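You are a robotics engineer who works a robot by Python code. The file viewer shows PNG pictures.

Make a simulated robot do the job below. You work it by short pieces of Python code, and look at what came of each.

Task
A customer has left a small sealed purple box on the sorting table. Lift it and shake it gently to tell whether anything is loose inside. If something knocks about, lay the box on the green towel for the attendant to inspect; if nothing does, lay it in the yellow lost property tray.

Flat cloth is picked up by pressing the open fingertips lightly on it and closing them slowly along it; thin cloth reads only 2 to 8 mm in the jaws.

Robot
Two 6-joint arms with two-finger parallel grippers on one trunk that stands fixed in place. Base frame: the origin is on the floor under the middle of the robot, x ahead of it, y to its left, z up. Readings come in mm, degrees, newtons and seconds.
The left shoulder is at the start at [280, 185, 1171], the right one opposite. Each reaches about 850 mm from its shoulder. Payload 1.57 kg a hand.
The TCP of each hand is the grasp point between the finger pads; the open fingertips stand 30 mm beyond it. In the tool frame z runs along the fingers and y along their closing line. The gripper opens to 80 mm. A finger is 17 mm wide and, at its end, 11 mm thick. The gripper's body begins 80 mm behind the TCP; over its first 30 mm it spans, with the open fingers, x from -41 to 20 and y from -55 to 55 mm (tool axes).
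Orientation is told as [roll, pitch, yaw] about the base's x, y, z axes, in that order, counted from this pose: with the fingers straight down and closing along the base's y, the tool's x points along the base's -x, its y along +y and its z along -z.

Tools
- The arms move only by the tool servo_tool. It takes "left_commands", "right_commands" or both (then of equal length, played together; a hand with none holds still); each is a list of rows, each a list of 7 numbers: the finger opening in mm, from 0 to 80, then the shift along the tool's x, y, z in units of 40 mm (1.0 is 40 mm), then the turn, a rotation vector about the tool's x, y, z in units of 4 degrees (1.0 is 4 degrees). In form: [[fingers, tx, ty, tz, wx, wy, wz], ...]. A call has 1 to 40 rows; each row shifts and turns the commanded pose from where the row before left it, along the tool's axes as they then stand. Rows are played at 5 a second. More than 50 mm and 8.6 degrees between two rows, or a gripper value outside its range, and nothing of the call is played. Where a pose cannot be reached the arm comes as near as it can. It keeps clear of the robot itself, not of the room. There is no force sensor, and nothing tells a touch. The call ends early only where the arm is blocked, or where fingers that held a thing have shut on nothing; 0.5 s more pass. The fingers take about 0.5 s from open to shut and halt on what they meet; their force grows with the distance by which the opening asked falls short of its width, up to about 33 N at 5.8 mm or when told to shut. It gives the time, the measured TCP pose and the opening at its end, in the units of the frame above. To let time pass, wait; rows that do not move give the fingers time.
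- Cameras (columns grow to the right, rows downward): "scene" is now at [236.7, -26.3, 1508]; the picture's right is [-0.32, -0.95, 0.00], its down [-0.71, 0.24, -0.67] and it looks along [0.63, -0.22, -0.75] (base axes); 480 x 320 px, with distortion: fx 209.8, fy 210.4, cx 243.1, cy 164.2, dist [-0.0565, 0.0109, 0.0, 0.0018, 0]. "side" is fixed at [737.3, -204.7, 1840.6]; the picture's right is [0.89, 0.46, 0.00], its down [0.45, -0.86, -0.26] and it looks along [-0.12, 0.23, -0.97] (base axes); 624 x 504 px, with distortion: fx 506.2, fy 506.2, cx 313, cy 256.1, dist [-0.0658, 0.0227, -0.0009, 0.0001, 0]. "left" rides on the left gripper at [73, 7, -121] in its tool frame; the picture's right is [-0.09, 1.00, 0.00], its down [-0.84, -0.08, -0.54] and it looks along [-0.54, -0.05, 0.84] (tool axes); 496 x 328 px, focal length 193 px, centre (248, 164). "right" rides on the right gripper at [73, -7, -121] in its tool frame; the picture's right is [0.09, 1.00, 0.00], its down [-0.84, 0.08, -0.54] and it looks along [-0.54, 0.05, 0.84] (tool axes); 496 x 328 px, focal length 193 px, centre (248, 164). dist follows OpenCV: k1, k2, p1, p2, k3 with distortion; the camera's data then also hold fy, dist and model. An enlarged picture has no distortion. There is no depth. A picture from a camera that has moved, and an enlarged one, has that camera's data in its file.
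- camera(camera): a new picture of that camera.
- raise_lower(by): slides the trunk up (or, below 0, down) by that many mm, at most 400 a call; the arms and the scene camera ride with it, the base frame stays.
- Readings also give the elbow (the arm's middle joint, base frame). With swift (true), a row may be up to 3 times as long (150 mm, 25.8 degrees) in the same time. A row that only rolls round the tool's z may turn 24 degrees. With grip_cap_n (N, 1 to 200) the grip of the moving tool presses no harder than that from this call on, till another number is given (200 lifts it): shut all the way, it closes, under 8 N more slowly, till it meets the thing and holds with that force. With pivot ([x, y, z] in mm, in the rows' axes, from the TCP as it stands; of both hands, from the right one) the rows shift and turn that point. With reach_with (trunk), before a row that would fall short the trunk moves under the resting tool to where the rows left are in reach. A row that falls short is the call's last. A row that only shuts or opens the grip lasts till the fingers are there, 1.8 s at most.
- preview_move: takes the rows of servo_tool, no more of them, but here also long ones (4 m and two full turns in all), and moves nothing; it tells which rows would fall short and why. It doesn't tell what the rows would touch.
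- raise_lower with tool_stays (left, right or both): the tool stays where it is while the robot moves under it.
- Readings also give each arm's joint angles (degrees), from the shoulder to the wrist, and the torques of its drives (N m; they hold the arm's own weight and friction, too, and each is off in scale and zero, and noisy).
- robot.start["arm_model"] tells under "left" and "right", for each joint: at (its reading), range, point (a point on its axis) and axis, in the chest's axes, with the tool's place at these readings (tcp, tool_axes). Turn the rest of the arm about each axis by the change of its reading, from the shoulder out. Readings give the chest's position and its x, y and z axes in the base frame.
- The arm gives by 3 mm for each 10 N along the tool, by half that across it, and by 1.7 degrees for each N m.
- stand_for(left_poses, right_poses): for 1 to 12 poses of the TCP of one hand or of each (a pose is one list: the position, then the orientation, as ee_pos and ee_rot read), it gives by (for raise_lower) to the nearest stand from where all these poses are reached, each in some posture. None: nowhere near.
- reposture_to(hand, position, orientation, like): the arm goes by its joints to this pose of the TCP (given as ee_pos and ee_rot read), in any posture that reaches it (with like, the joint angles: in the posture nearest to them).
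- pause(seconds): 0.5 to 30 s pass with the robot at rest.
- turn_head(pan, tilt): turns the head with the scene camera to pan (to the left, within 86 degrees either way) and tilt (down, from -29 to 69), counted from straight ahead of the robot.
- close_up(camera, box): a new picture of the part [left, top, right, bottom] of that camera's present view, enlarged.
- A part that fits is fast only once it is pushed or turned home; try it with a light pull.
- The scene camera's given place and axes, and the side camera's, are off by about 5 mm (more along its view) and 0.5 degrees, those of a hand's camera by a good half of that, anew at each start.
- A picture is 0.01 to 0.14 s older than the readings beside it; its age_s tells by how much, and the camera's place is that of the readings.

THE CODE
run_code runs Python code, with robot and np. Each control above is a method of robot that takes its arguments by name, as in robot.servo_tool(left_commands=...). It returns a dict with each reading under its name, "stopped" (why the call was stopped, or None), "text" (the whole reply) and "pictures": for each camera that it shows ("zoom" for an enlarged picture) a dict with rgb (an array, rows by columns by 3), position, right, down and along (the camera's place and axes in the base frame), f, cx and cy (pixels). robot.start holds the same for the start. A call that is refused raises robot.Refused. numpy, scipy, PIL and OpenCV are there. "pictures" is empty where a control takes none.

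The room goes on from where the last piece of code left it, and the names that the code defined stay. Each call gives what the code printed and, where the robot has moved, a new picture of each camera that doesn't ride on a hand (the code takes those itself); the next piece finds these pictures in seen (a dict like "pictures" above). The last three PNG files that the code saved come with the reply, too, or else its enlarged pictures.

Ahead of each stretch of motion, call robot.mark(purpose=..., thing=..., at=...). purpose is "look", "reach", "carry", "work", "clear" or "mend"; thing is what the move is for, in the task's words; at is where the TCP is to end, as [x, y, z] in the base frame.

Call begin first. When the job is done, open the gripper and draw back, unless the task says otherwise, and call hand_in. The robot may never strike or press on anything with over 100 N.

Request:
begin()

```text
The code runs in /workdir/runs/start0.
t: 0.0
left_ee_pos: [567.2, 221.6, 1180.4]
left_ee_rot: [0.0, 0.0, 0.0]
left_gripper_width: 79.9
left_joint angles: [7.2, -4.0, 0.0, 120.1, 0.0, 64.0, -7.2]
left_joint torques: [0.09, -5.68, 0.38, -5.39, 0.02, -0.05, -0.09]
left_elbow: [294.8, 187.8, 1501.7]
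right_ee_pos: [535.6, -263.4, 1143.7]
right_ee_rot: [0.0, -0.1, -0.1]
right_gripper_width: 80.0
right_joint angles: [17.2, -5.1, 0.0, 129.2, 0.0, 55.9, -17.2]
right_joint torques: [0.06, -5.45, 0.31, -5.45, 0.01, 0.03, -0.01]
right_elbow: [287.1, -185.6, 1501.4]
trunk travel left (down, up): [-766.0, 224.0]
chest position: [281.1, 0.1, 1171.6]
chest axes: [[1.0, 0.0, -0.0001], [0.0, 1.0, 0.0], [0.0001, 0.0, 1.0]]
head pan, tilt: [-18.9, 48.3]
at 0 s; pictures: scene, side
```

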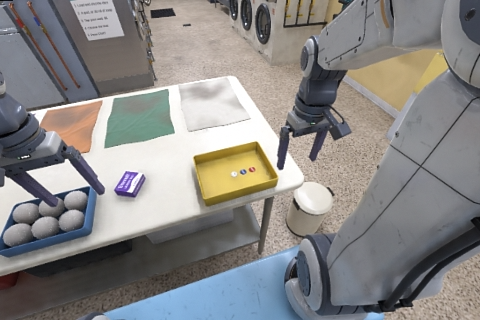

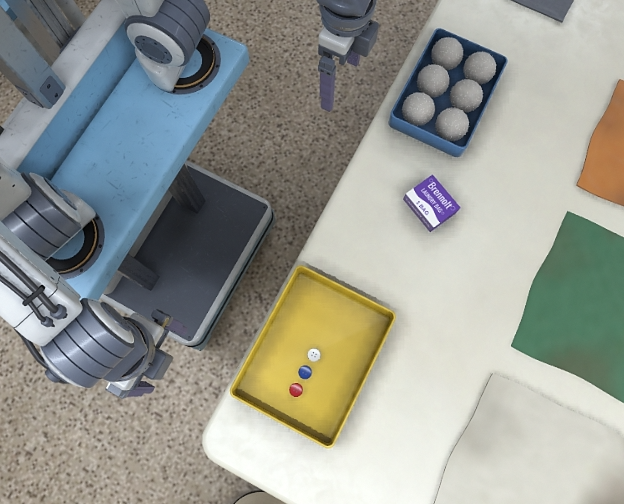

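```python
print({k:v for k,v in robot.start.items() if k!='pictures'})
print([m for m in dir(robot) if not m.startswith('_')])
for c,p in robot.start['pictures'].items():
    print(c,{k:v for k,v in p.items() if k!='rgb'})
z1=robot.close_up(camera='side',box=[385,155,481,251])
z2=robot.close_up(camera='scene',box=[98,158,164,208])
print(z1['text']);print(z2['text'])
```

```text
{'stopped': None, 'text': 't: 0.0\nleft_ee_pos: [567.2, 221.6, 1180.4]\nleft_ee_rot: [0.0, 0.0, 0.0]\nleft_gripper_width: 79.9\nleft_joint angles: [7.2, -4.0, 0.0, 120.1, 0.0, 64.0, -7.2]\nleft_joint torques: [0.09, -5.68, 0.38, -5.39, 0.02, -0.05, -0.09]\nleft_elbow: [294.8, 187.8, 1501.7]\nright_ee_pos: [535.6, -263.4, 1143.7]\nright_ee_rot: [0.0, -0.1, -0.1]\nright_gripper_width: 80.0\nright_joint angles: [17.2, -5.1, 0.0, 129.2, 0.0, 55.9, -17.2]\nright_joint torques: [0.06, -5.45, 0.31, -5.45, 0.01, 0.03, -0.01]\nright_elbow: [287.1, -185.6, 1501.4]\ntrunk travel left (down, up): [-766.0, 224.0]\nchest position: [281.1, 0.1, 1171.6]\nchest axes: [[1.0, 0.0, -0.0001], [0.0, 1.0, 0.0], [0.0001, 0.0, 1.0]]\nhead pan, tilt: [-18.9, 48.3]', 't': 0.0, 'left_ee_pos': [567.2, 221.6, 1180.4], 'left_ee_rot': [0.0, 0.0, 0.0], 'left_gripper_width': 79.9, 'left_joint angles': [7.2, -4.0, 0.0, 120.1, 0.0, 64.0, -7.2], 'left_joint torques': [0.09, -5.68, 0.38, -5.39, 0.02, -0.05, -0.09], 'left_elbow': [294.8, 187.8, 1501.7], 'right_ee_pos': [535.6, -263.4, 1143.7], 'right_ee_rot': [0.0, -0.1, -0.1], 'right_gripper_width': 80.0, 'right_joint angles': [17.2, -5.1, 0.0, 129.2, 0.0, 55.9, -17.2], 'right_joint torques': [0.06, -5.45, 0.31, -5.45, 0.01, 0.03, -0.01], 'right_elbow': [287.1, -185.6, 1501.4], 'trunk travel left (down, up)': [-766.0, 224.0], 'chest position': [281.1, 0.1, 1171.6], 'chest axes': [[1.0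, 0.0, -0.0001], [0.0, 1.0, 0.0], [0.0001, 0.0, 1.0]], 'head pan, tilt': [-18.9, 48.3], 'arm_model': {'left': {'at': [7.22, -4.03, 0.0, 120.06, -0.01, 63.97, -7.22], 'range': [[-112.0, 112.0], [-18.0, 155.0], [0.0, 0.0], [2.0, 147.0], [-164.0, 164.0], [-115.0, 115.0], [-172.0, 172.0]], 'point': [[-0.1, 185.0, -99.9], [-0.1, 185.0, 0.1], [-7.0, 184.1, 98.5], [12.1, 186.6, 330.4], [110.7, 199.0, 321.4], [287.3, 221.4, 234.4], [287.3, 221.4, 164.4]], 'axis': [[-0.0001, 0.0, 1.0], [-0.1256, 0.9921, 0.0], [0.0, 0.0, 0.0], [-0.1256, 0.9921, 0.0], [-0.8914, -0.1129, 0.4389], [-0.1256, 0.9921, 0.0001], [0.0, -0.0001, 1.0]], 'slides': [False, False, False, False, False, False, False], 'tcp': [287.3, 221.4, 9.4], 'tool_axes': [[-1.0, 0.0, 0.0], [0.0, 1.0, 0.0001], [0.0, 0.0001, -1.0]]}, 'right': {'at': [17.2, -5.06, 0.0, 129.16, 0.0, 55.91, -17.21], 'range': [[-112.0, 112.0], [-18.0, 155.0], [0.0, 0.0], [2.0, 147.0], [-164.0, 164.0], [-115.0, 115.0], [-172.0, 172.0]], 'point': [[-0.1, -185.0, -99.9], [-0.1, -185.0, 0.1], [-8.4, -182.4, 98.3], [6.0, -186.9, 330.6], [98.7, -215.6, 307.7], [255.5, -264.1, 196.6], [255.5, -264.1, 126.6]], 'axis': [[0.0001, 0.0, -1.0], [0.2958, 0.9553, 0.0], [0.0, 0.0, 0.0], [0.2958, 0.9553, 0.0], [0.7911, -0.2449, -0.5605], [0.2958, 0.9553, 0.0], [-0.0001, 0.0, -1.0]], 'slides': [False, False, False, False, False, False, False], 'tcp': [255.5, -264.1, -28.4], 'tool_axes': [[-1.0, -0.0001, 0.0001], [-0.0001, 1.0, 0.0], [-0.0001, 0.0, -1.0]]}}}
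['Refused', 'start']
scene {'position': array([ 236.7,  -26.3, 1508. ]), 'right': array([-0.3243, -0.946 ,  0.    ]), 'down': array([-0.7061,  0.2421, -0.6655]), 'along': array([ 0.6295, -0.2158, -0.7464]), 'f': 209.8, 'cx': 243.1, 'cy': 164.2, 'fy': 210.4, 'dist': array([-0.0565,  0.0109,  0.    ,  0.0018,  0.    ]), 'model': 'radial', 'age_s': 0.05}
right {'position': array([ 463.4, -272.6, 1263.5]), 'right': array([-9.220e-02,  9.957e-01,  4.000e-04]), 'down': array([0.8369, 0.0772, 0.5418]), 'along': array([ 0.5395,  0.0503, -0.8405]), 'f': 193.0, 'cx': 248.0, 'cy': 164.0, 'age_s': 0.021}
left {'position': array([ 494.7,  228.1, 1302.1]), 'right': array([0.0913, 0.9958, 0.0013]), 'down': array([ 0.8373, -0.0775,  0.5412]), 'along': array([ 0.539 , -0.0484, -0.8409]), 'f': 193.0, 'cx': 248.0, 'cy': 164.0, 'age_s': 0.022}
side {'position': array([ 737.3, -204.7, 1840.6]), 'right': array([0.8868, 0.4622, 0.    ]), 'down': array([ 0.4469, -0.8574, -0.2552]), 'along': array([-0.118 ,  0.2263, -0.9669]), 'f': 506.2, 'cx': 313.0, 'cy': 256.1, 'fy': 506.2, 'dist': array([-0.0658,  0.0227, -0.0009,  0.0001,  0.    ]), 'model': 'radial', 'age_s': 0.065}
5.19 times; it has an f, cx and cy of its own
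6.22 times; it has an f, cx and cy of its own
at 0 s; pictures: 002_zoom.png, 003_zoom.png
```

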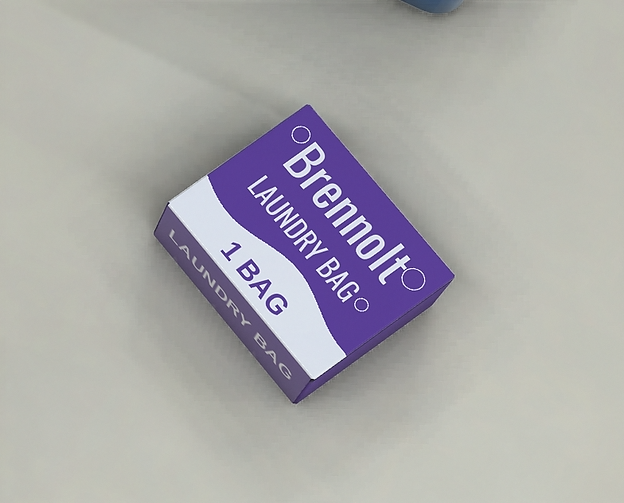

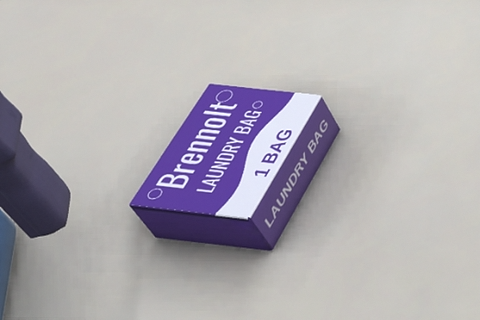

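```python
import cv2
from PIL import Image
from scipy.spatial.transform import Rotation as Rot
def ray(p,u,v):
    fx=p['f'];fy=p.get('fy',fx)
    if p.get('dist') is not None:
        K=np.array([[fx,0,p['cx']],[0,fy,p['cy']],[0,0,1]])
        x,y=cv2.undistortPoints(np.array([[[u,v]]],float),K,np.array(p['dist'],float))[0,0]
    else:
        x=(u-p['cx'])/fx;y=(v-p['cy'])/fy
    d=np.array(p['along'])+x*np.array(p['right'])+y*np.array(p['down'])
    return np.array(p['position'],float),d/np.linalg.norm(d)
def tri(*rays):
    A=np.zeros((3,3));b=np.zeros(3)
    for o,d in rays:
        M=np.eye(3)-np.outer(d,d);A+=M;b+=M@o
    x=np.linalg.solve(A,b)
    return x,[float(np.linalg.norm(np.cross(x-o,d))) for o,d in rays]
def onz(p,u,v,z):
    o,d=ray(p,u,v);return o+d*(z-o[2])/d[2]
def proj(p,X):
    d=np.array(X,float)-p['position'];z=d@p['along'];x=d@p['right']/z;y=d@p['down']/z
    if p.get('dist') is not None:
        k1,k2,p1,p2,k3=p['dist'];r2=x*x+y*y;s=1+k1*r2+k2*r2*r2+k3*r2**3
        x,y=x*s+2*p1*x*y+p2*(r2+2*x*x),y*s+p1*(r2+2*y*y)+2*p2*x*y
    return np.array([p['cx']+p['f']*x,p['cy']+p.get('fy',p['f'])*y])
np.set_printoptions(precision=2,suppress=True)
ps=z1['pictures']['zoom'];pc=z2['pictures']['zoom']
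print({k:v for k,v in ps.items() if k!='rgb'})
pts={'A':((307,104),(130,206)),'B':((454,276),(209,84)),'C':((312,379),(322,95)),'D':((168,203),(250,219)),"D'":((154,231),(272,250)),"C'":((295,404),(340,128))}
P={}
for k,(a,b) in pts.items():
    P[k],e=tri(ray(ps,*a),ray(pc,*b));print(k,P[k],e)
for a,b in ['AB','BC','CD','DA']: print(a,b,np.linalg.norm(P[a]-P[b]),np.degrees(np.arctan2(*(P[b]-P[a])[[1,0]])))
for c in ['left','right']:
    Image.fromarray(robot.start['pictures'][c]['rgb']).resize((992,656),Image.LANCZOS).save(f'{c}0.png')
z3=robot.close_up(camera='side',box=[215,250,415,460]);Image.fromarray(z3['pictures']['zoom']['rgb']).save('tray.png')
```

```text
{'position': array([ 737.3, -204.7, 1840.6]), 'right': array([0.89, 0.46, 0.  ]), 'down': array([ 0.45, -0.86, -0.26]), 'along': array([-0.12,  0.23, -0.97]), 'f': 2629.0, 'cx': -315.6, 'cy': 529.4, 'age_s': 0.065}
A [756.71 262.63 927.62] [0.6169575226913037, 0.6169575226911238]
B [832.63 224.89 928.61] [0.3256748384882058, 0.3256748384883383]
C [802.42 163.58 929.25] [0.7614061793949501, 0.761406179395069]
D [727.14 202.07 927.69] [0.9448349569559217, 0.9448349569559895]
D' [726.85 202.22 898.01] [1.168950617775592, 1.1689506177755777]
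C' [803.01 164.22 898.07] [0.786041011055403, 0.7860410110554791]
A B 84.77875143306655 -26.430352569083045
B C 68.35166815236089 -116.22705500921056
C D 84.5665265528909 152.92164611559568
D A 67.39362276837245 63.96819751029727
at 0 s; pictures: left0.png, right0.png, tray.png
```

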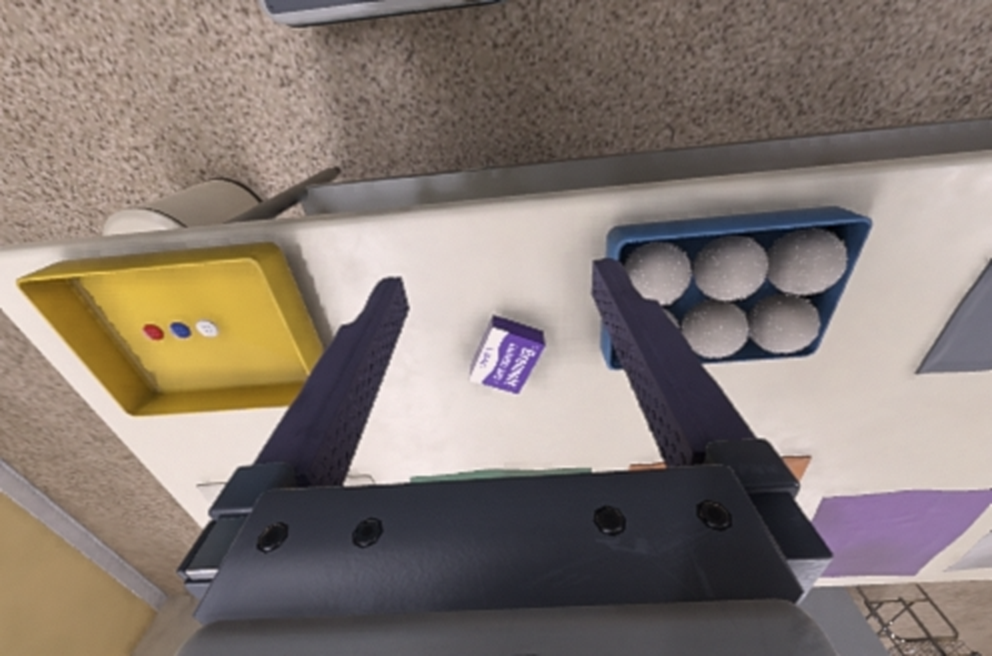

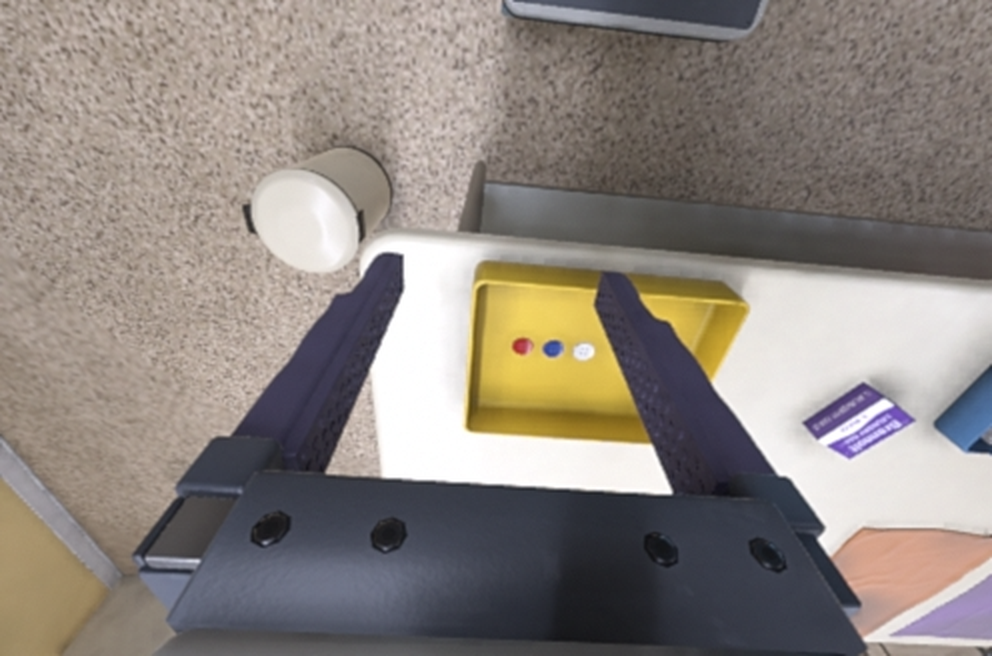

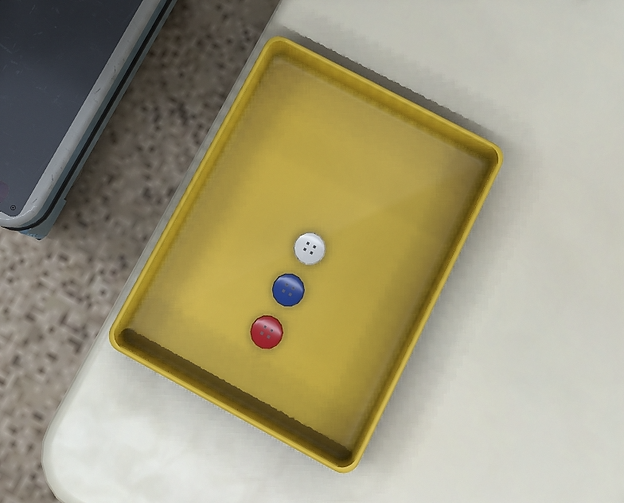

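```python
r=robot.camera(camera='left');print(r['text']);print([k for k in r])
z4=robot.close_up(camera='left',box=[213,150,295,204]);pl=z4['pictures']['zoom']
print(z4['text'])
for k in P: print(k,proj(pl,P[k]))
print(robot.stand_for(left_poses=[[780,213,935,0,0,-26.5],[780,213,1060,0,0,-26.5]])['text'])
sd=robot.start['pictures']['side']
for n,uv in {'g1':(569,212),'g2':(512,345),'g3':(623,401)}.items(): print(n,onz(sd,*uv,898))
sc=robot.start['pictures']['scene']
for uv in [(113,98),(168,89),(175,133),(104,148)]: print('green',onz(sc,*uv,898))
pt=z3['pictures']['zoom']
for uv in [(272,34),(506,150),(350,475),(107,343)]: print('tray',onz(pt,*uv,940))
for uv in [(310,248),(288,290),(266,332)]: print('button',onz(pt,*uv,903))
```

```text
taken
['stopped', 'text', 'taken', 'pictures']
6.05 times; it has an f, cx and cy of its own
A [360.24 121.47]
B [275.62 276.06]
C [123.05 232.68]
D [197.99  69.55]
D' [198.94  29.53]
C' [129.15 187.32]
by: 0.0
g1 [1035.01  333.81  898.  ]
g2 [1029.98   35.2   898.  ]
g3 [1254.42   34.6   898.  ]
green [1460.96  330.47  898.  ]
green [1449.82   22.91  898.  ]
green [1030.04   28.26  898.  ]
green [1033.8   334.44  898.  ]
tray [610.52 -20.44 940.  ]
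tray [809.78 -18.44 940.  ]
tray [ 809.94 -278.53  940.  ]
tray [ 612.6  -279.91  940.  ]
button [ 710.96 -149.41  903.  ]
button [ 710.63 -185.19  903.  ]
button [ 710.3  -220.35  903.  ]
at 0 s; pictures: scene, side, 006_zoom.png
```

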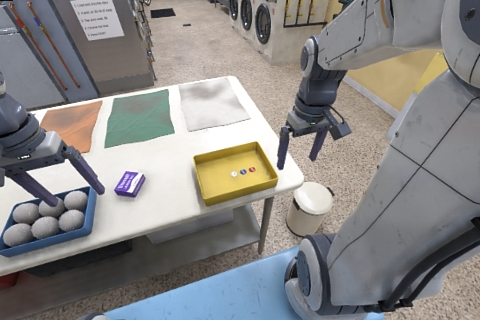

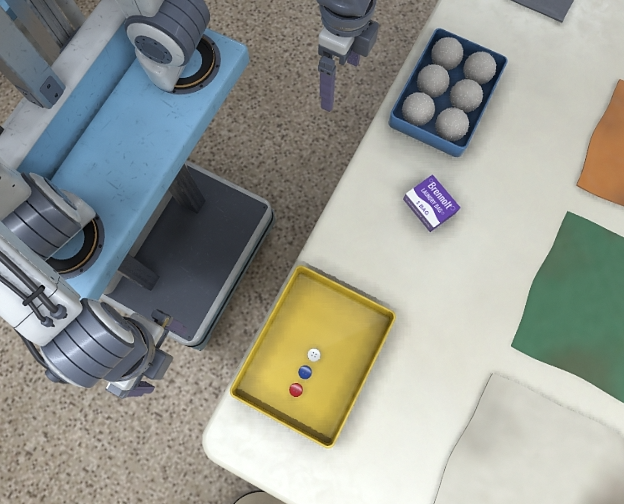

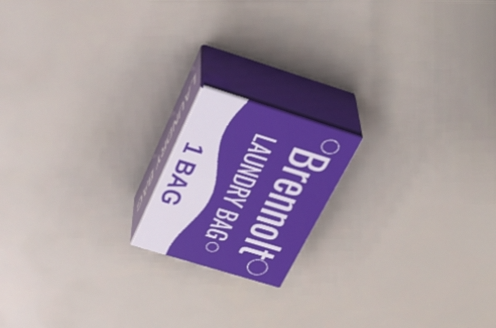

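```python
lp={'A':(362,137),'B':(279,288),'C':(130,244),'D':(201,85),"D'":(202,44)}
for k in lp:
    a,b=pts[k]
    print(k,*tri(ray(ps,*a),ray(pc,*b),ray(pl,*lp[k])),tri(ray(ps,*a),ray(pl,*lp[k]))[0])
for th in [35,40,45,50,55]:
    out=[]
    for x in [1030,1040,1050,1060,1070,1080,1090]:
        out.append((x,robot.stand_for(left_poses=[[x,185,928,0,-th,0]])['by']))
    print(th,out, 'grasp',robot.stand_for(left_poses=[[752,227,925,0,-th,-26.5]])['by'],'tray',robot.stand_for(left_poses=[[715,-80,928,0,-th,0]])['by'])
T=[]
for i in range(6):
    r=robot.pause(seconds=0.5);T.append(r['left_joint torques'])
print(r['text']);print(np.array(T))
z5=robot.close_up(camera='scene',box=[260,80,380,175])
z6=robot.close_up(camera='side',box=[290,0,410,115])
```

```text
A [757.56 261.96 930.66] [0.9079102615372593, 2.9016671890126395, 3.6524472651449797] [757.36 261.03 935.31]
B [833.23 224.82 930.97] [1.0027175693652906, 2.300288735894982, 3.2044307359175948] [833.   224.49 934.01]
C [803.78 164.38 930.3 ] [1.3933549216953938, 2.4316818003713982, 3.545197774525849] [803.5  164.76 933.22]
D [728.4  201.93 929.95] [1.1959649805611319, 2.900747196286833, 3.7112764165998424] [728.32 201.67 934.52]
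D' [728.2  202.15 900.09] [1.3073277209822294, 2.988293496627706, 3.712709011748612] [728.06 201.95 905.08]
35 [(1030, None), (1040, None), (1050, None), (1060, None), (1070, None), (1080, None), (1090, None)] grasp 0.0 tray 0.0
40 [(1030, None), (1040, None), (1050, None), (1060, None), (1070, None), (1080, None), (1090, None)] grasp 0.0 tray 0.0
45 [(1030, -100.0), (1040, None), (1050, None), (1060, None), (1070, None), (1080, None), (1090, None)] grasp 0.0 tray 0.0
50 [(1030, -100.0), (1040, -100.0), (1050, None), (1060, None), (1070, None), (1080, None), (1090, None)] grasp 0.0 tray 0.0
55 [(1030, -100.0), (1040, -100.0), (1050, -100.0), (1060, None), (1070, None), (1080, None), (1090, None)] grasp 0.0 tray 0.0
t: 3.1
left_ee_pos: [567.2, 221.6, 1180.4]
left_ee_rot: [0.0, 0.0, 0.0]
left_gripper_width: 79.9
left_joint angles: [7.2, -4.0, 0.0, 120.1, 0.0, 64.0, -7.2]
left_joint torques: [0.09, -5.79, 0.4, -5.39, 0.0, -0.04, -0.09]
left_elbow: [294.8, 187.8, 1501.7]
right_ee_pos: [535.5, -263.4, 1143.6]
right_ee_rot: [0.0, -0.1, -0.1]
right_gripper_width: 80.0
right_joint angles: [17.2, -5.1, 0.0, 129.2, 0.0, 55.9, -17.2]
right_joint torques: [0.01, -5.37, 0.33, -5.42, -0.01, 0.03, -0.01]
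right_elbow: [287.1, -185.6, 1501.4]
trunk travel left (down, up): [-766.0, 224.0]
chest position: [281.1, 0.1, 1171.6]
chest axes: [[1.0, 0.0, -0.0001], [0.0, 1.0, 0.0], [0.0001, 0.0, 1.0]]
head pan, tilt: [-18.9, 48.3]
[[ 0.05 -5.69  0.36 -5.48  0.01 -0.05 -0.08]
 [ 0.1  -5.73  0.43 -5.44  0.04 -0.04 -0.09]
 [ 0.14 -5.81  0.45 -5.44 -0.01 -0.04 -0.09]
 [ 0.11 -5.87  0.36 -5.45  0.02 -0.04 -0.09]
 [ 0.09 -5.81  0.43 -5.47  0.01 -0.04 -0.08]
 [ 0.09 -5.79  0.4  -5.39  0.   -0.04 -0.09]]
at 3 s; pictures: scene, side, 060_zoom.png, 061_zoom.png
```

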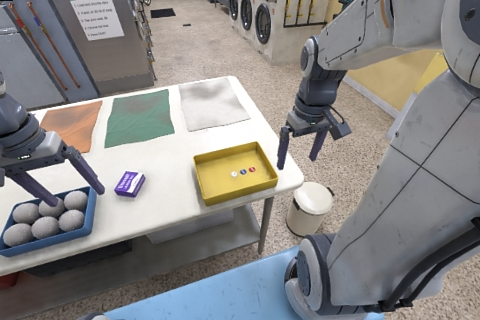

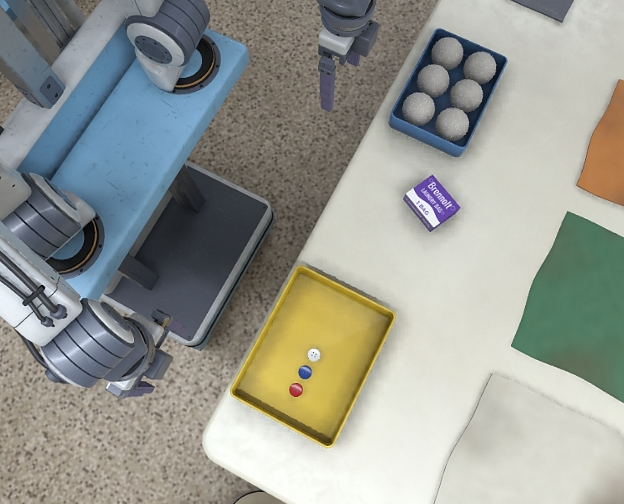

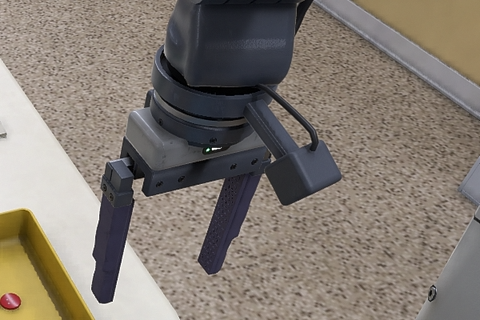

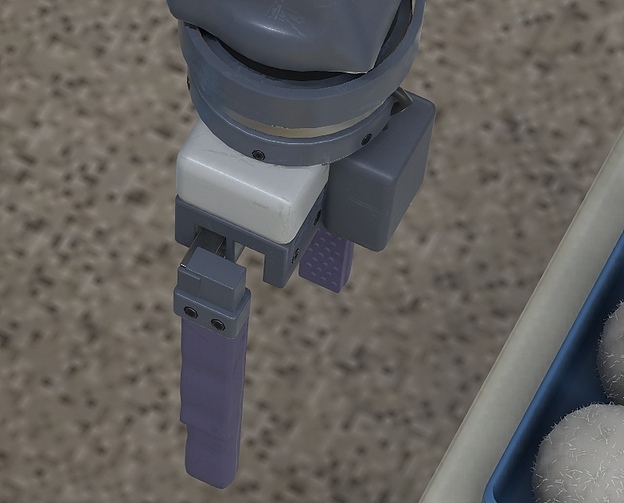

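```python
zb1=robot.close_up(camera='side',box=[370,75,490,172])['pictures']['zoom']
zb2=robot.close_up(camera='scene',box=[30,180,140,253])['pictures']['zoom']
zb3=robot.close_up(camera='left',box=[280,90,445,199])['pictures']['zoom']
AM=robot.start['arm_model']['left']
def fk(q,chest=np.array([281.1,0.1,1171.6]),full=False):
    R=np.eye(3);t=np.zeros(3);axs=[];pp=[]
    for i in range(7):
        a=np.array(AM['axis'][i]);p=np.array(AM['point'][i])
        axs.append(R@a);pp.append(R@p+t+chest)
        if np.linalg.norm(a)<.5: continue
        Ri=Rot.from_rotvec(a/np.linalg.norm(a)*np.radians(q[i]-AM['at'][i])).as_matrix()
        t=t+R@(p-Ri@p);R=R@Ri
    pos=R@np.array(AM['tcp'])+t+chest;Rt=R@np.array(AM['tool_axes']).T
    return (pos,Rt,np.array(axs),np.array(pp)) if full else (pos,Rt)
R0=np.diag([-1.,1,-1])
def Rm(rpy): return Rot.from_euler('xyz',rpy,degrees=True).as_matrix()@R0
def rpy(R): return Rot.from_matrix(R@R0).as_euler('xyz',degrees=True)
from scipy.optimize import least_squares
def ik(p,R,q0=None,chest=np.array([281.1,0.1,1171.6])):
    idx=[0,1,3,4,5,6];q0=np.array(AM['at'] if q0 is None else q0,float)
    rg=np.array(AM['range'])[idx]
    def f(x):
        q=np.zeros(7);q[idx]=x;a,b=fk(q,chest)
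        return np.r_[a-p,200*Rot.from_matrix(b@R.T).as_rotvec()]
    s=least_squares(f,np.clip(q0[idx],rg[:,0]+.01,rg[:,1]-.01),bounds=(rg[:,0],rg[:,1]));q=np.zeros(7);q[idx]=s.x
    return q,round(float(np.linalg.norm(s.fun)),1)
print(fk(AM['at'])[0])
print(ik(np.array([745,231,925]),Rm([0,-50,-26.4])))
print(ik(np.array([800,190,1080]),Rm([0,-50,0])))
for x in [1040,1050,1060,1070,1080]: print(x,ik(np.array([x,185,927]),Rm([0,-50,0]),chest=np.array([281.1,0.1,1071.6])))
print(ik(np.array([700,-80,927]),Rm([0,-50,0])))
```

```text
[ 568.4  221.5 1181. ]
(array([  21.92,   49.44,    0.  ,  124.53,  125.94,   45.72, -172.  ]), 5.2)
(array([  0.82,  24.21,   0.  , 125.02,  -1.9 , -19.24,   1.26]), 0.0)
1040 (array([-0.  , 65.1 ,  0.  , 53.06, -0.02, 11.84,  0.02]), 0.0)
1050 (array([-0.  , 67.81,  0.  , 47.26, -0.02, 14.93,  0.02]), 0.0)
1060 (array([-0.  , 71.07,  0.  , 40.29, -0.02, 18.64,  0.01]), 0.0)
1070 (array([-0.  , 75.51,  0.  , 30.83, -0.01, 23.66,  0.01]), 0.0)
1080 (array([-0.  , 83.94,  0.  , 13.1 , -0.01, 32.61,  0.01]), 2.1)
(array([-47.05,  50.68,   0.  , 119.35,  54.3 , -43.65, -10.57]), 0.0)
at 3 s; pictures: 063_zoom.png, 064_zoom.png, 065_zoom.png
```

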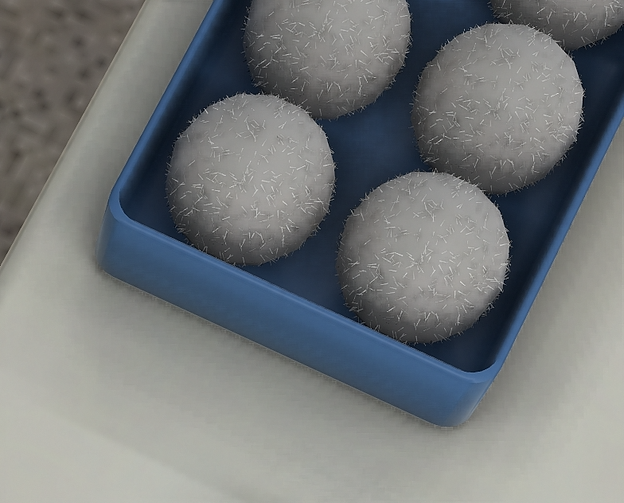

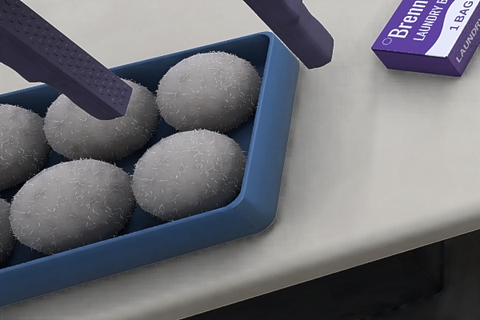

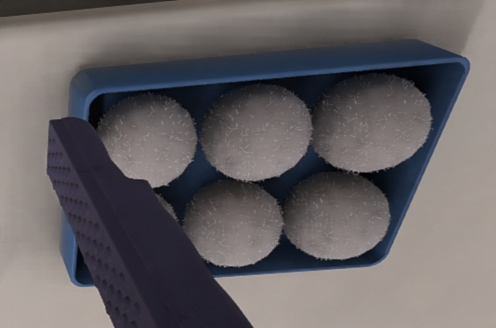

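```python
print('basket near-top',tri(ray(zb1,112,217),ray(zc:=zb2,244,204),ray(zb3,86,95)))
print('basket far-top',tri(ray(zb1,487,380),ray(zb2,274,33),ray(zb3,74,284)))
print('basket near-bot',tri(ray(zb1,100,267),ray(zb2,272,226),ray(zb3,74,74)))
print('edge',onz(zb1,0,265,900),onz(zb1,140,0,900))
print('tray corners',tri(ray(pt,274,38),ray(sc,204,200)),tri(ray(pt,502,152),ray(sc,193,155)),tri(ray(pt,349,471),ray(sc,257,142)),tri(ray(pt,111,342),ray(sc,278,180)))
for dz in [0,-50,-100,-150,-200,-250]:
    ch=np.array([281.1,0.1,1171.6+dz]);print(dz)
    for q0 in ([20,40,0,120,-50,-40,10],[20,40,0,120,80,40,-100]):
        print('  grasp',ik(np.array([745,231,925]),Rm([0,-50,-26.4]),q0,ch))
    print('  shake',ik(np.array([850,185,1050]),Rm([0,-50,0]),None,ch))
    print('  towel',ik(np.array([1060,185,927]),Rm([0,-50,0]),None,ch))
    print('  tray',ik(np.array([700,-80,927]),Rm([0,-50,0]),[-40,40,0,120,50,-40,0],ch))
```

```text
basket near-top (array([634.18, 334.51, 939.49]), [1.6000628336155962, 3.9358874076673116, 5.11877106392402])
basket far-top (array([790.97, 335.5 , 942.76]), [0.9766494748674256, 3.1921593697865114, 3.0447061270003206])
basket near-bot (array([634.77, 336.57, 898.82]), [1.4635426330035346, 3.1306178412232573, 4.387254501959542])
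edge [596.9  317.98 900.  ] [595.06 456.31 900.  ]
tray corners (array([613.17, -23.53, 940.01]), [1.0014698169223206, 1.0014698169223628]) (array([806.39, -25.1 , 954.95]), [0.8363370186272325, 0.836337018627257]) (array([ 807.07, -278.12,  943.66]), [2.0630948986141244, 2.063094898614289]) (array([ 613.31, -280.09,  934.78]), [1.870972700952292, 1.8709727009522599])
0
  grasp (array([ 21.59,  49.72,   0.  , 125.56, -51.18, -46.94,   4.79]), 0.0)
  grasp (array([  21.92,   49.44,    0.  ,  124.53,  125.94,   45.72, -172.  ]), 5.2)
  shake (array([ -0.01,  34.07,   0.  , 114.27,   0.02, -18.34,  -0.02]), 0.0)
  towel (array([-0.  , 83.91,  0.  , 32.86, -0.02, 13.22,  0.02]), 0.0)
  tray (array([-47.05,  50.68,   0.  , 119.35,  54.3 , -43.65, -10.57]), 0.0)
-50
  grasp (array([ 21.59,  40.56,   0.  , 128.05, -56.57, -43.  ,  12.41]), 0.0)
  grasp (array([  21.61,   40.56,    0.  ,  128.05,  123.41,   43.01, -167.59]), 0.0)
  shake (array([ -0.01,  27.58,   0.  , 112.83,   0.03, -10.4 ,  -0.03]), 0.0)
  towel (array([-0.  , 76.56,  0.  , 38.63, -0.02, 14.81,  0.02]), 0.0)
  tray (array([-47.05,  42.14,   0.  , 121.68,  60.12, -40.28, -18.39]), 0.0)
-100
  grasp (array([ 21.59,  31.68,   0.  , 128.94, -64.6 , -39.06,  23.03]), 0.0)
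  grasp (array([  21.61,   31.68,    0.  ,  128.93,  115.38,   39.07, -156.97]), 0.0)
  shake (array([ -0.01,  22.04,   0.  , 109.9 ,   0.2 ,  -1.94,  -0.2 ]), 0.0)
  towel (array([-0.  , 71.07,  0.  , 40.29, -0.02, 18.64,  0.01]), 0.0)
  tray (array([-47.05,  33.95,   0.  , 122.46,  68.47, -37.06, -29.07]), 0.0)
-150
  grasp (array([ 21.59,  23.43,   0.  , 128.19, -75.66, -35.98,  36.94]), 0.0)
  grasp (array([  21.61,   23.43,    0.  ,  128.18,  104.32,   35.99, -143.05]), 0.0)
  shake (array([ -0.01,  17.61,   0.  , 105.52,  -0.06,   6.87,   0.06]), 0.0)
  towel (array([-0.  , 67.14,  0.  , 38.64, -0.01, 24.23,  0.01]), 0.0)
  tray (array([-47.05,  26.41,   0.  , 121.68,  79.55, -34.75, -42.72]), 0.0)
-200
  grasp (array([ 21.59,  16.18,   0.  , 125.83, -89.15, -34.69,  53.44]), 0.0)
  grasp (array([  21.61,   16.18,    0.  ,  125.82,   90.83,   34.71, -126.54]), 0.0)
  shake (array([-0.01, 14.41,  0.  , 99.67, -0.03, 15.92,  0.03]), 0.0)
  towel (array([-0.  , 65.18,  0.  , 32.89, -0.01, 31.93,  0.01]), 0.0)
  tray (array([-47.05,  19.8 ,   0.  , 119.37,  92.59, -34.13, -58.51]), 0.0)
-250
  grasp (array([  21.59,   10.2 ,    0.  ,  121.95, -103.1 ,  -35.76,   70.47]), 0.0)
  grasp (array([  21.61,   10.2 ,    0.  ,  121.94,   76.88,   35.78, -109.51]), 0.0)
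  shake (array([-0.01, 12.52,  0.  , 92.29, -0.02, 25.19,  0.02]), 0.0)
  towel (array([-0.  , 69.98,  0.  , 13.1 , -0.01, 46.8 ,  0.  ]), 0.6)
  tray (array([-47.05,  14.34,   0.  , 115.56, 105.77, -35.63, -74.54]), 0.0)
at 3 s; pictures: none, as the robot has not moved
```

```python
def rows_from(p0,R0_,poses,g):
    rows=[];p,R=np.array(p0,float),R0_
    for i,(p1,R1) in enumerate(poses):
        gi=g[i] if hasattr(g,'__len__') else g
        rows.append([float(gi)]+list(map(float,R.T@(np.array(p1)-p)/40))+list(map(float,Rot.from_matrix(R.T@R1).as_rotvec(degrees=True)/4)))
        p,R=np.array(p1,float),R1
    return rows
def seg(p0,Ra,p1,Rb,n,ease=True):
    rv=Rot.from_matrix(Ra.T@Rb).as_rotvec();out=[]
    for i in range(1,n+1):
        s=i/n
        if ease: s=0.5-0.5*np.cos(np.pi*s)
        out.append((np.array(p0,float)*(1-s)+np.array(p1,float)*s,Ra@Rot.from_rotvec(rv*s).as_matrix()))
    return out
p0=np.array(r['left_ee_pos']);Rc=Rm(r['left_ee_rot'])
for x in [1045,1055,1065,1075]:
    rows=rows_from(p0,Rc,[([900,185,1100],Rm([0,-30,0])),([x,185,1030],Rm([0,-50,0]))],80)
    print(x,robot.preview_move(left_commands=rows)['text'])
yaw=-26.4;u=np.array([np.cos(np.radians(yaw)),np.sin(np.radians(yaw)),0]);C=np.array([780.7,213.3,931])
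Rg=Rm([0,-50,yaw]);G=C-u*33;PG=G-Rg[:,2]*45+[0,0,30]
qg,e=ik(PG,Rg,[20,40,0,120,-50,-40,10]);print(G,PG,qg,e)
for s in np.linspace(0,1,11):
    q=np.array(AM['at'])*(1-s)+qg*s;p,R=fk(q);print(round(s,1),p,rpy(R),'cam',p+R@[95,7,-115],'tip',p+R@[0,50,30])
```

```text
1045 every row is in reach
1055 every row is in reach
1065 every row is in reach
1075 every row is in reach
[751.14 227.97 931.  ] [720.26 243.3  989.93] [ 25.33  36.72   0.   132.32 -60.25 -43.84  12.43] 0.0
0.0 [ 568.4  221.5 1181. ] [0.01 0.   0.  ] cam [ 473.4   228.49 1296.  ] tip [ 568.4   271.5  1151.01]
0.1 [ 599.09  254.79 1155.95] [ 5.63 -4.82  0.16] cam [ 494.76  250.18 1262.69] tip [ 601.05  307.5  1131.1 ]
0.2 [ 627.42  283.68 1133.31] [10.37 -9.62 -1.46] cam [ 514.32  272.75 1230.2 ] tip [ 632.23  338.16 1113.09]
0.3 [ 653.53  306.23 1112.1 ] [ 14.13 -14.26  -4.52] cam [ 532.26  294.46 1198.44] tip [ 662.07  361.54 1095.73]
0.4 [ 677.14  321.02 1091.44] [ 16.8  -18.73  -8.63] cam [ 548.61  313.68 1167.12] tip [ 690.15  376.23 1077.92]
0.5 [ 697.55  327.24 1070.81] [ 18.23 -23.13 -13.33] cam [ 563.2   328.95 1135.96] tip [ 715.58  381.42 1058.99]
0.6 [ 713.81  324.67 1050.25] [ 18.28 -27.65 -18.15] cam [ 575.56  339.03 1104.84] tip [ 737.17  376.88 1038.91]
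0.7 [ 724.86  313.7  1030.43] [ 16.8  -32.49 -22.55] cam [ 585.06  343.03 1073.96] tip [ 753.63  362.97 1018.39]
0.8 [ 729.85  295.32 1012.62] [ 13.56 -37.83 -25.94] cam [ 591.    340.45 1043.94] tip [763.81 340.68 998.85]
0.9 [728.3  271.14 998.51] [  8.21 -43.72 -27.58] cam [ 592.71  331.25 1015.84] tip [767.01 311.59 982.21]
1.0 [720.26 243.3  989.93] [  0.  -50.  -26.4] cam [589.77 315.89 991.07] tip [763.08 277.87 970.64]
at 3 s; pictures: scene, side
```

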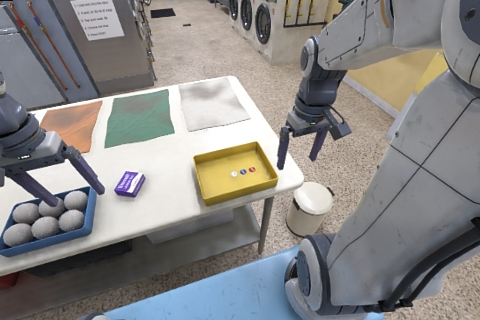

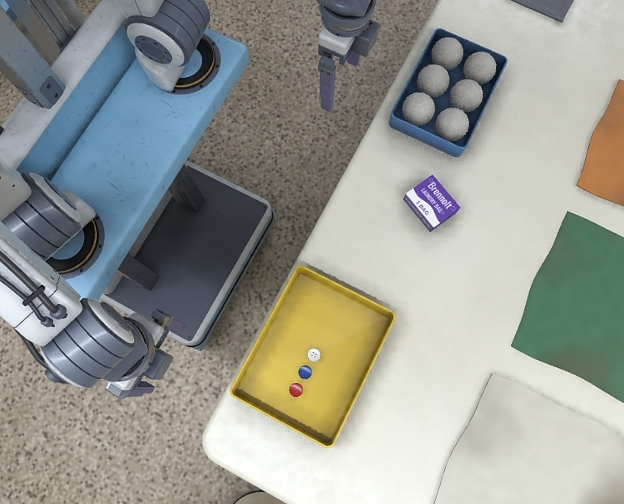

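```python
robot.mark(purpose='reach',thing='purple box',at=[float(x) for x in G])
r=robot.reposture_to(hand='left',position=[float(x) for x in PG],orientation=[0,-50,yaw],like=[float(x) for x in qg])
print(r['text'])
h1=robot.camera(camera='left')['pictures']['left']
Image.fromarray(h1['rgb']).resize((992,656),Image.LANCZOS).save('h1.png')
uv=np.array([proj(h1,P[k]) for k in P]);print(uv)
```

```text
t: 6.1
left_ee_pos: [720.2, 242.1, 989.9]
left_ee_rot: [0.2, -49.8, -26.6]
left_gripper_width: 79.9
left_joint angles: [25.2, 36.6, 0.0, 132.1, -60.3, -43.6, 12.6]
left_joint torques: [0.54, -11.88, 0.37, -2.13, 0.06, -0.89, -0.14]
left_elbow: [486.1, 282.2, 1412.5]
right_ee_pos: [535.6, -263.4, 1143.5]
right_ee_rot: [0.0, -0.1, -0.1]
right_gripper_width: 80.0
right_joint angles: [17.2, -5.0, 0.0, 129.2, 0.0, 55.9, -17.2]
right_joint torques: [0.01, -5.31, 0.29, -5.44, 0.0, 0.04, -0.01]
right_elbow: [287.1, -185.6, 1501.4]
trunk travel left (down, up): [-766.0, 224.0]
chest position: [281.1, 0.1, 1171.6]
chest axes: [[1.0, 0.0, -0.0001], [0.0, 1.0, 0.0], [0.0001, 0.0, 1.0]]
head pan, tilt: [-18.9, 48.3]
[[283.1   90.04]
 [275.47 122.86]
 [224.5  127.99]
 [208.7   97.7 ]
 [207.11  67.3 ]
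 [223.82 105.94]]
at 6 s; pictures: scene, side, h1.png
```

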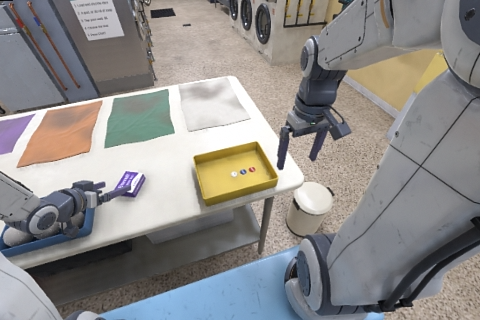

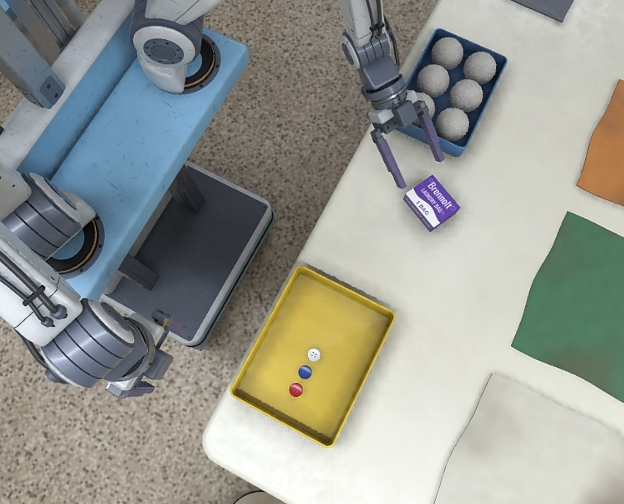

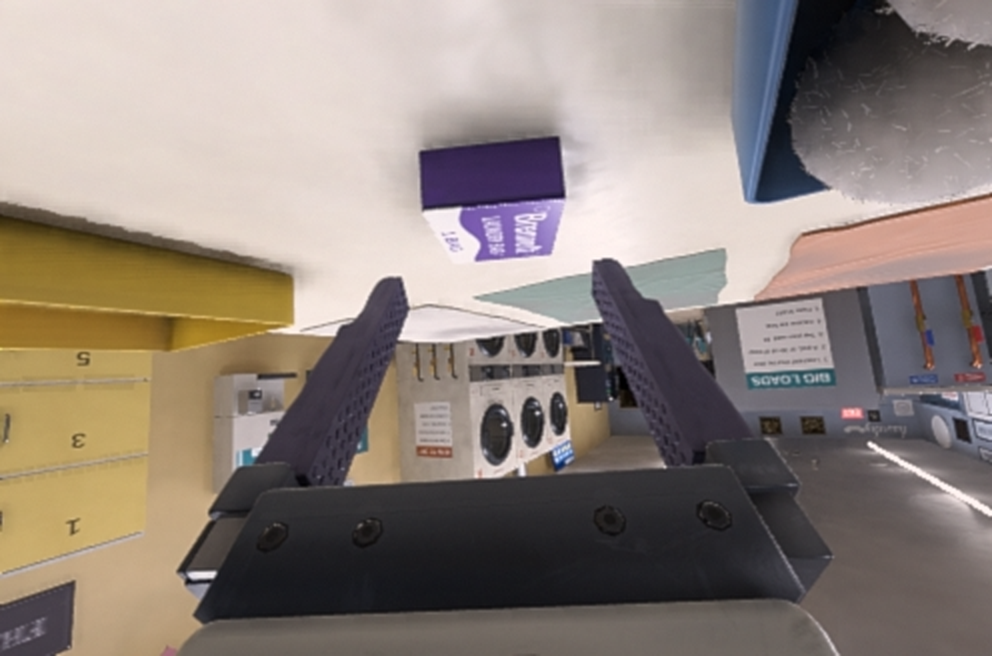

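```python
zh=robot.close_up(camera='left',box=[180,60,325,156])['pictures']['zoom']
Image.fromarray(zh['rgb']).resize((992,656),Image.LANCZOS).save('h2.png')
p0=np.array(r['left_ee_pos']);Rc=Rm(r['left_ee_rot'])
for y in (-40,40):
    for x in (8.5,-8.5): print(x,y,2*proj(zh,p0+Rc@[x,y,30]))
print(Rc.T@(zh['position']-p0))
```

```text
8.5 -40 [139.89 512.84]
-8.5 -40 [169.02 630.76]
8.5 40 [784.43 457.09]
-8.5 40 [779.3  580.81]
[  73.62    6.87 -121.8 ]
at 6 s; pictures: h2.png
```

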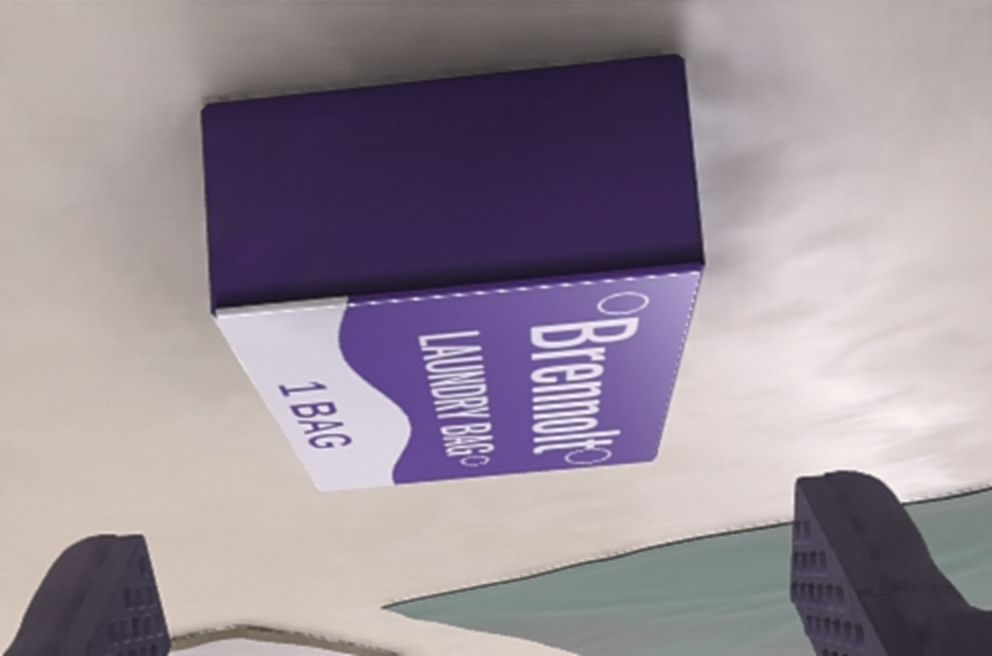

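```python
obs={'A':(704,268),'B':(655,461),'C':(319,492),'D':(212,313),"A'":(683,53),"D'":(201,104)}
loc={'A':(-1,1,0),'B':(1,1,0),'C':(1,-1,0),'D':(-1,-1,0),"A'":(-1,1,-1),"D'":(-1,-1,-1),"C'":(1,-1,-1)}
def corner(x,k):
    cx,cy,zt,yw,L,W,H=x;a,b,c=loc[k]
    return np.array([cx,cy,zt])+Rot.from_euler('z',yw,degrees=True).apply([a*L/2,b*W/2,c*H])
def adj(p,d):
    q=dict(p);B=np.array([p['right'],p['down'],p['along']]).T
    q['position']=p['position']+B@d[:3];B2=B@Rot.from_rotvec(np.radians(d[3:])).as_matrix()
    q['right'],q['down'],q['along']=B2.T;return q
tips={(8.5,-40):(143,535),(-8.5,-40):(172,645),(8.5,40):(797,478),(-8.5,40):(791,598)}
def res(x):
    b=x[:7];dh,ds,dc=x[7:13],x[13:19],x[19:25];o=[]
    for k in obs:o+=list((proj(adj(zh,dh),corner(b,k))-np.array(obs[k])/2)/1.5)
    for k in lp:o+=list((proj(adj(pl,dh),corner(b,k))-np.array(lp[k]))/2)
    for k in pts:
        o+=list((proj(adj(ps,ds),corner(b,k))-np.array(pts[k][0]))/1.5);o+=list((proj(adj(pc,dc),corner(b,k))-np.array(pts[k][1]))/1.5)
    for (a,c),v in tips.items():o+=list((proj(adj(zh,dh),p0+Rc@[a,c,30])-np.array(v)/2)/3)
    o+=list(dh/np.array([3,3,3,.3,.3,.3]))+list(ds/np.array([4,4,7,.4,.4,.4]))+list(dc/np.array([4,4,7,.4,.4,.4]))
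    return np.array(o)
s=least_squares(res,np.r_[780,213,930,-26.4,85,68,30,np.zeros(18)]);print(s.x,np.sqrt(np.mean(s.fun**2)))
print(np.sqrt(np.diag(np.linalg.inv(s.jac.T@s.jac)))[:7])
BX=s.x[:7];DH,DS,DC=s.x[7:13],s.x[13:19],s.x[19:25]
print('basket',tri(ray(adj(zb1,DS),112,217),ray(adj(zb2,DC),244,204),ray(adj(zb3,DH),86,95)))
for uv in [(569,212),(512,345),(540,268)]: print('towel',onz(adj(sd,DS),*uv,BX[2]-BX[6]+2))
```

```text
[781.99 211.76 931.91 -26.37  84.23  66.55  30.35  -0.1   -2.73  -0.36
  -0.15  -0.31  -0.02   1.2   -0.28   1.28  -0.12   0.06  -0.07  -2.88
  -1.48   5.23   0.04  -0.03   0.27] 0.4547659994864163
[1.15 0.8  0.62 0.23 0.52 0.42 0.4 ]
basket (array([635.43, 332.06, 942.16]), [0.1770979281868868, 1.3416488247664085, 1.4338401236199236])
towel [1035.17  330.16  903.56]
towel [1030.54   33.78  903.56]
towel [1023.92  195.31  903.56]
at 6 s; pictures: none, as the robot has not moved
```

```python
C=BX[:3].copy();G=C-u*30;G[2]=931.5
def cur(r): return np.array(r['left_ee_pos']),Rm(r['left_ee_rot'])
def show(r): print('t',r['t'],r['stopped'],r['left_ee_pos'],r['left_ee_rot'],r['left_gripper_width'],r['left_joint angles'],r['left_joint torques'],r['chest position'])
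p0,Rc=cur(r)
robot.mark(purpose='reach',thing='purple box',at=[float(x) for x in G])
r=robot.servo_tool(left_commands=rows_from(p0,Rc,seg(p0,Rc,G,Rg,6),80));show(r)
err=np.array(r['left_ee_pos'])-G;print(err)
if r['stopped'] is None and np.linalg.norm(err)<3:
    r=robot.servo_tool(left_commands=[[0,0,0,0,0,0,0]],grip_cap_n=20);print(r['text'])
h1=robot.camera(camera='left')['pictures']['left']
Image.fromarray(h1['rgb']).resize((992,656),Image.LANCZOS).save('h1.png')
Image.fromarray(robot.close_up(camera='side',box=[340,100,500,245])['pictures']['zoom']['rgb']).save('s1.png')
```

```text
t 7.6 None [756.1, 225.0, 931.9] [0.2, -49.8, -26.7] 79.9 [20.0, 48.6, 0.0, 124.3, -51.3, -45.3, 7.0] [-0.3, -13.62, 0.38, -2.37, 0.19, -0.86, -0.11] [281.1, 0.1, 1171.6]
[ 0.98 -0.1   0.4 ]
t: 8.6
left_ee_pos: [756.4, 225.0, 931.7]
left_ee_rot: [-0.4, -50.0, -26.4]
left_gripper_width: 67.1
left_joint angles: [20.1, 48.7, 0.0, 124.1, -51.8, -45.3, 7.6]
left_joint torques: [0.12, -13.82, 0.4, -2.05, 0.25, -0.75, -0.12]
left_elbow: [532.2, 279.9, 1363.7]
right_ee_pos: [535.6, -263.5, 1143.5]
right_ee_rot: [0.0, -0.1, -0.1]
right_gripper_width: 80.0
right_joint angles: [17.2, -5.0, 0.0, 129.2, 0.0, 55.9, -17.2]
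right_joint torques: [0.09, -5.43, 0.29, -5.38, 0.0, 0.03, -0.02]
right_elbow: [287.1, -185.6, 1501.4]
left joints allow a turn about the tool's z of: [180.0, -160.0]
trunk travel left (down, up): [-766.0, 224.0]
chest position: [281.1, 0.1, 1171.6]
chest axes: [[1.0, 0.0, -0.0001], [0.0, 1.0, 0.0], [0.0001, 0.0, 1.0]]
head pan, tilt: [-18.9, 48.3]
at 9 s; pictures: scene, side, h1.png, s1.png
```

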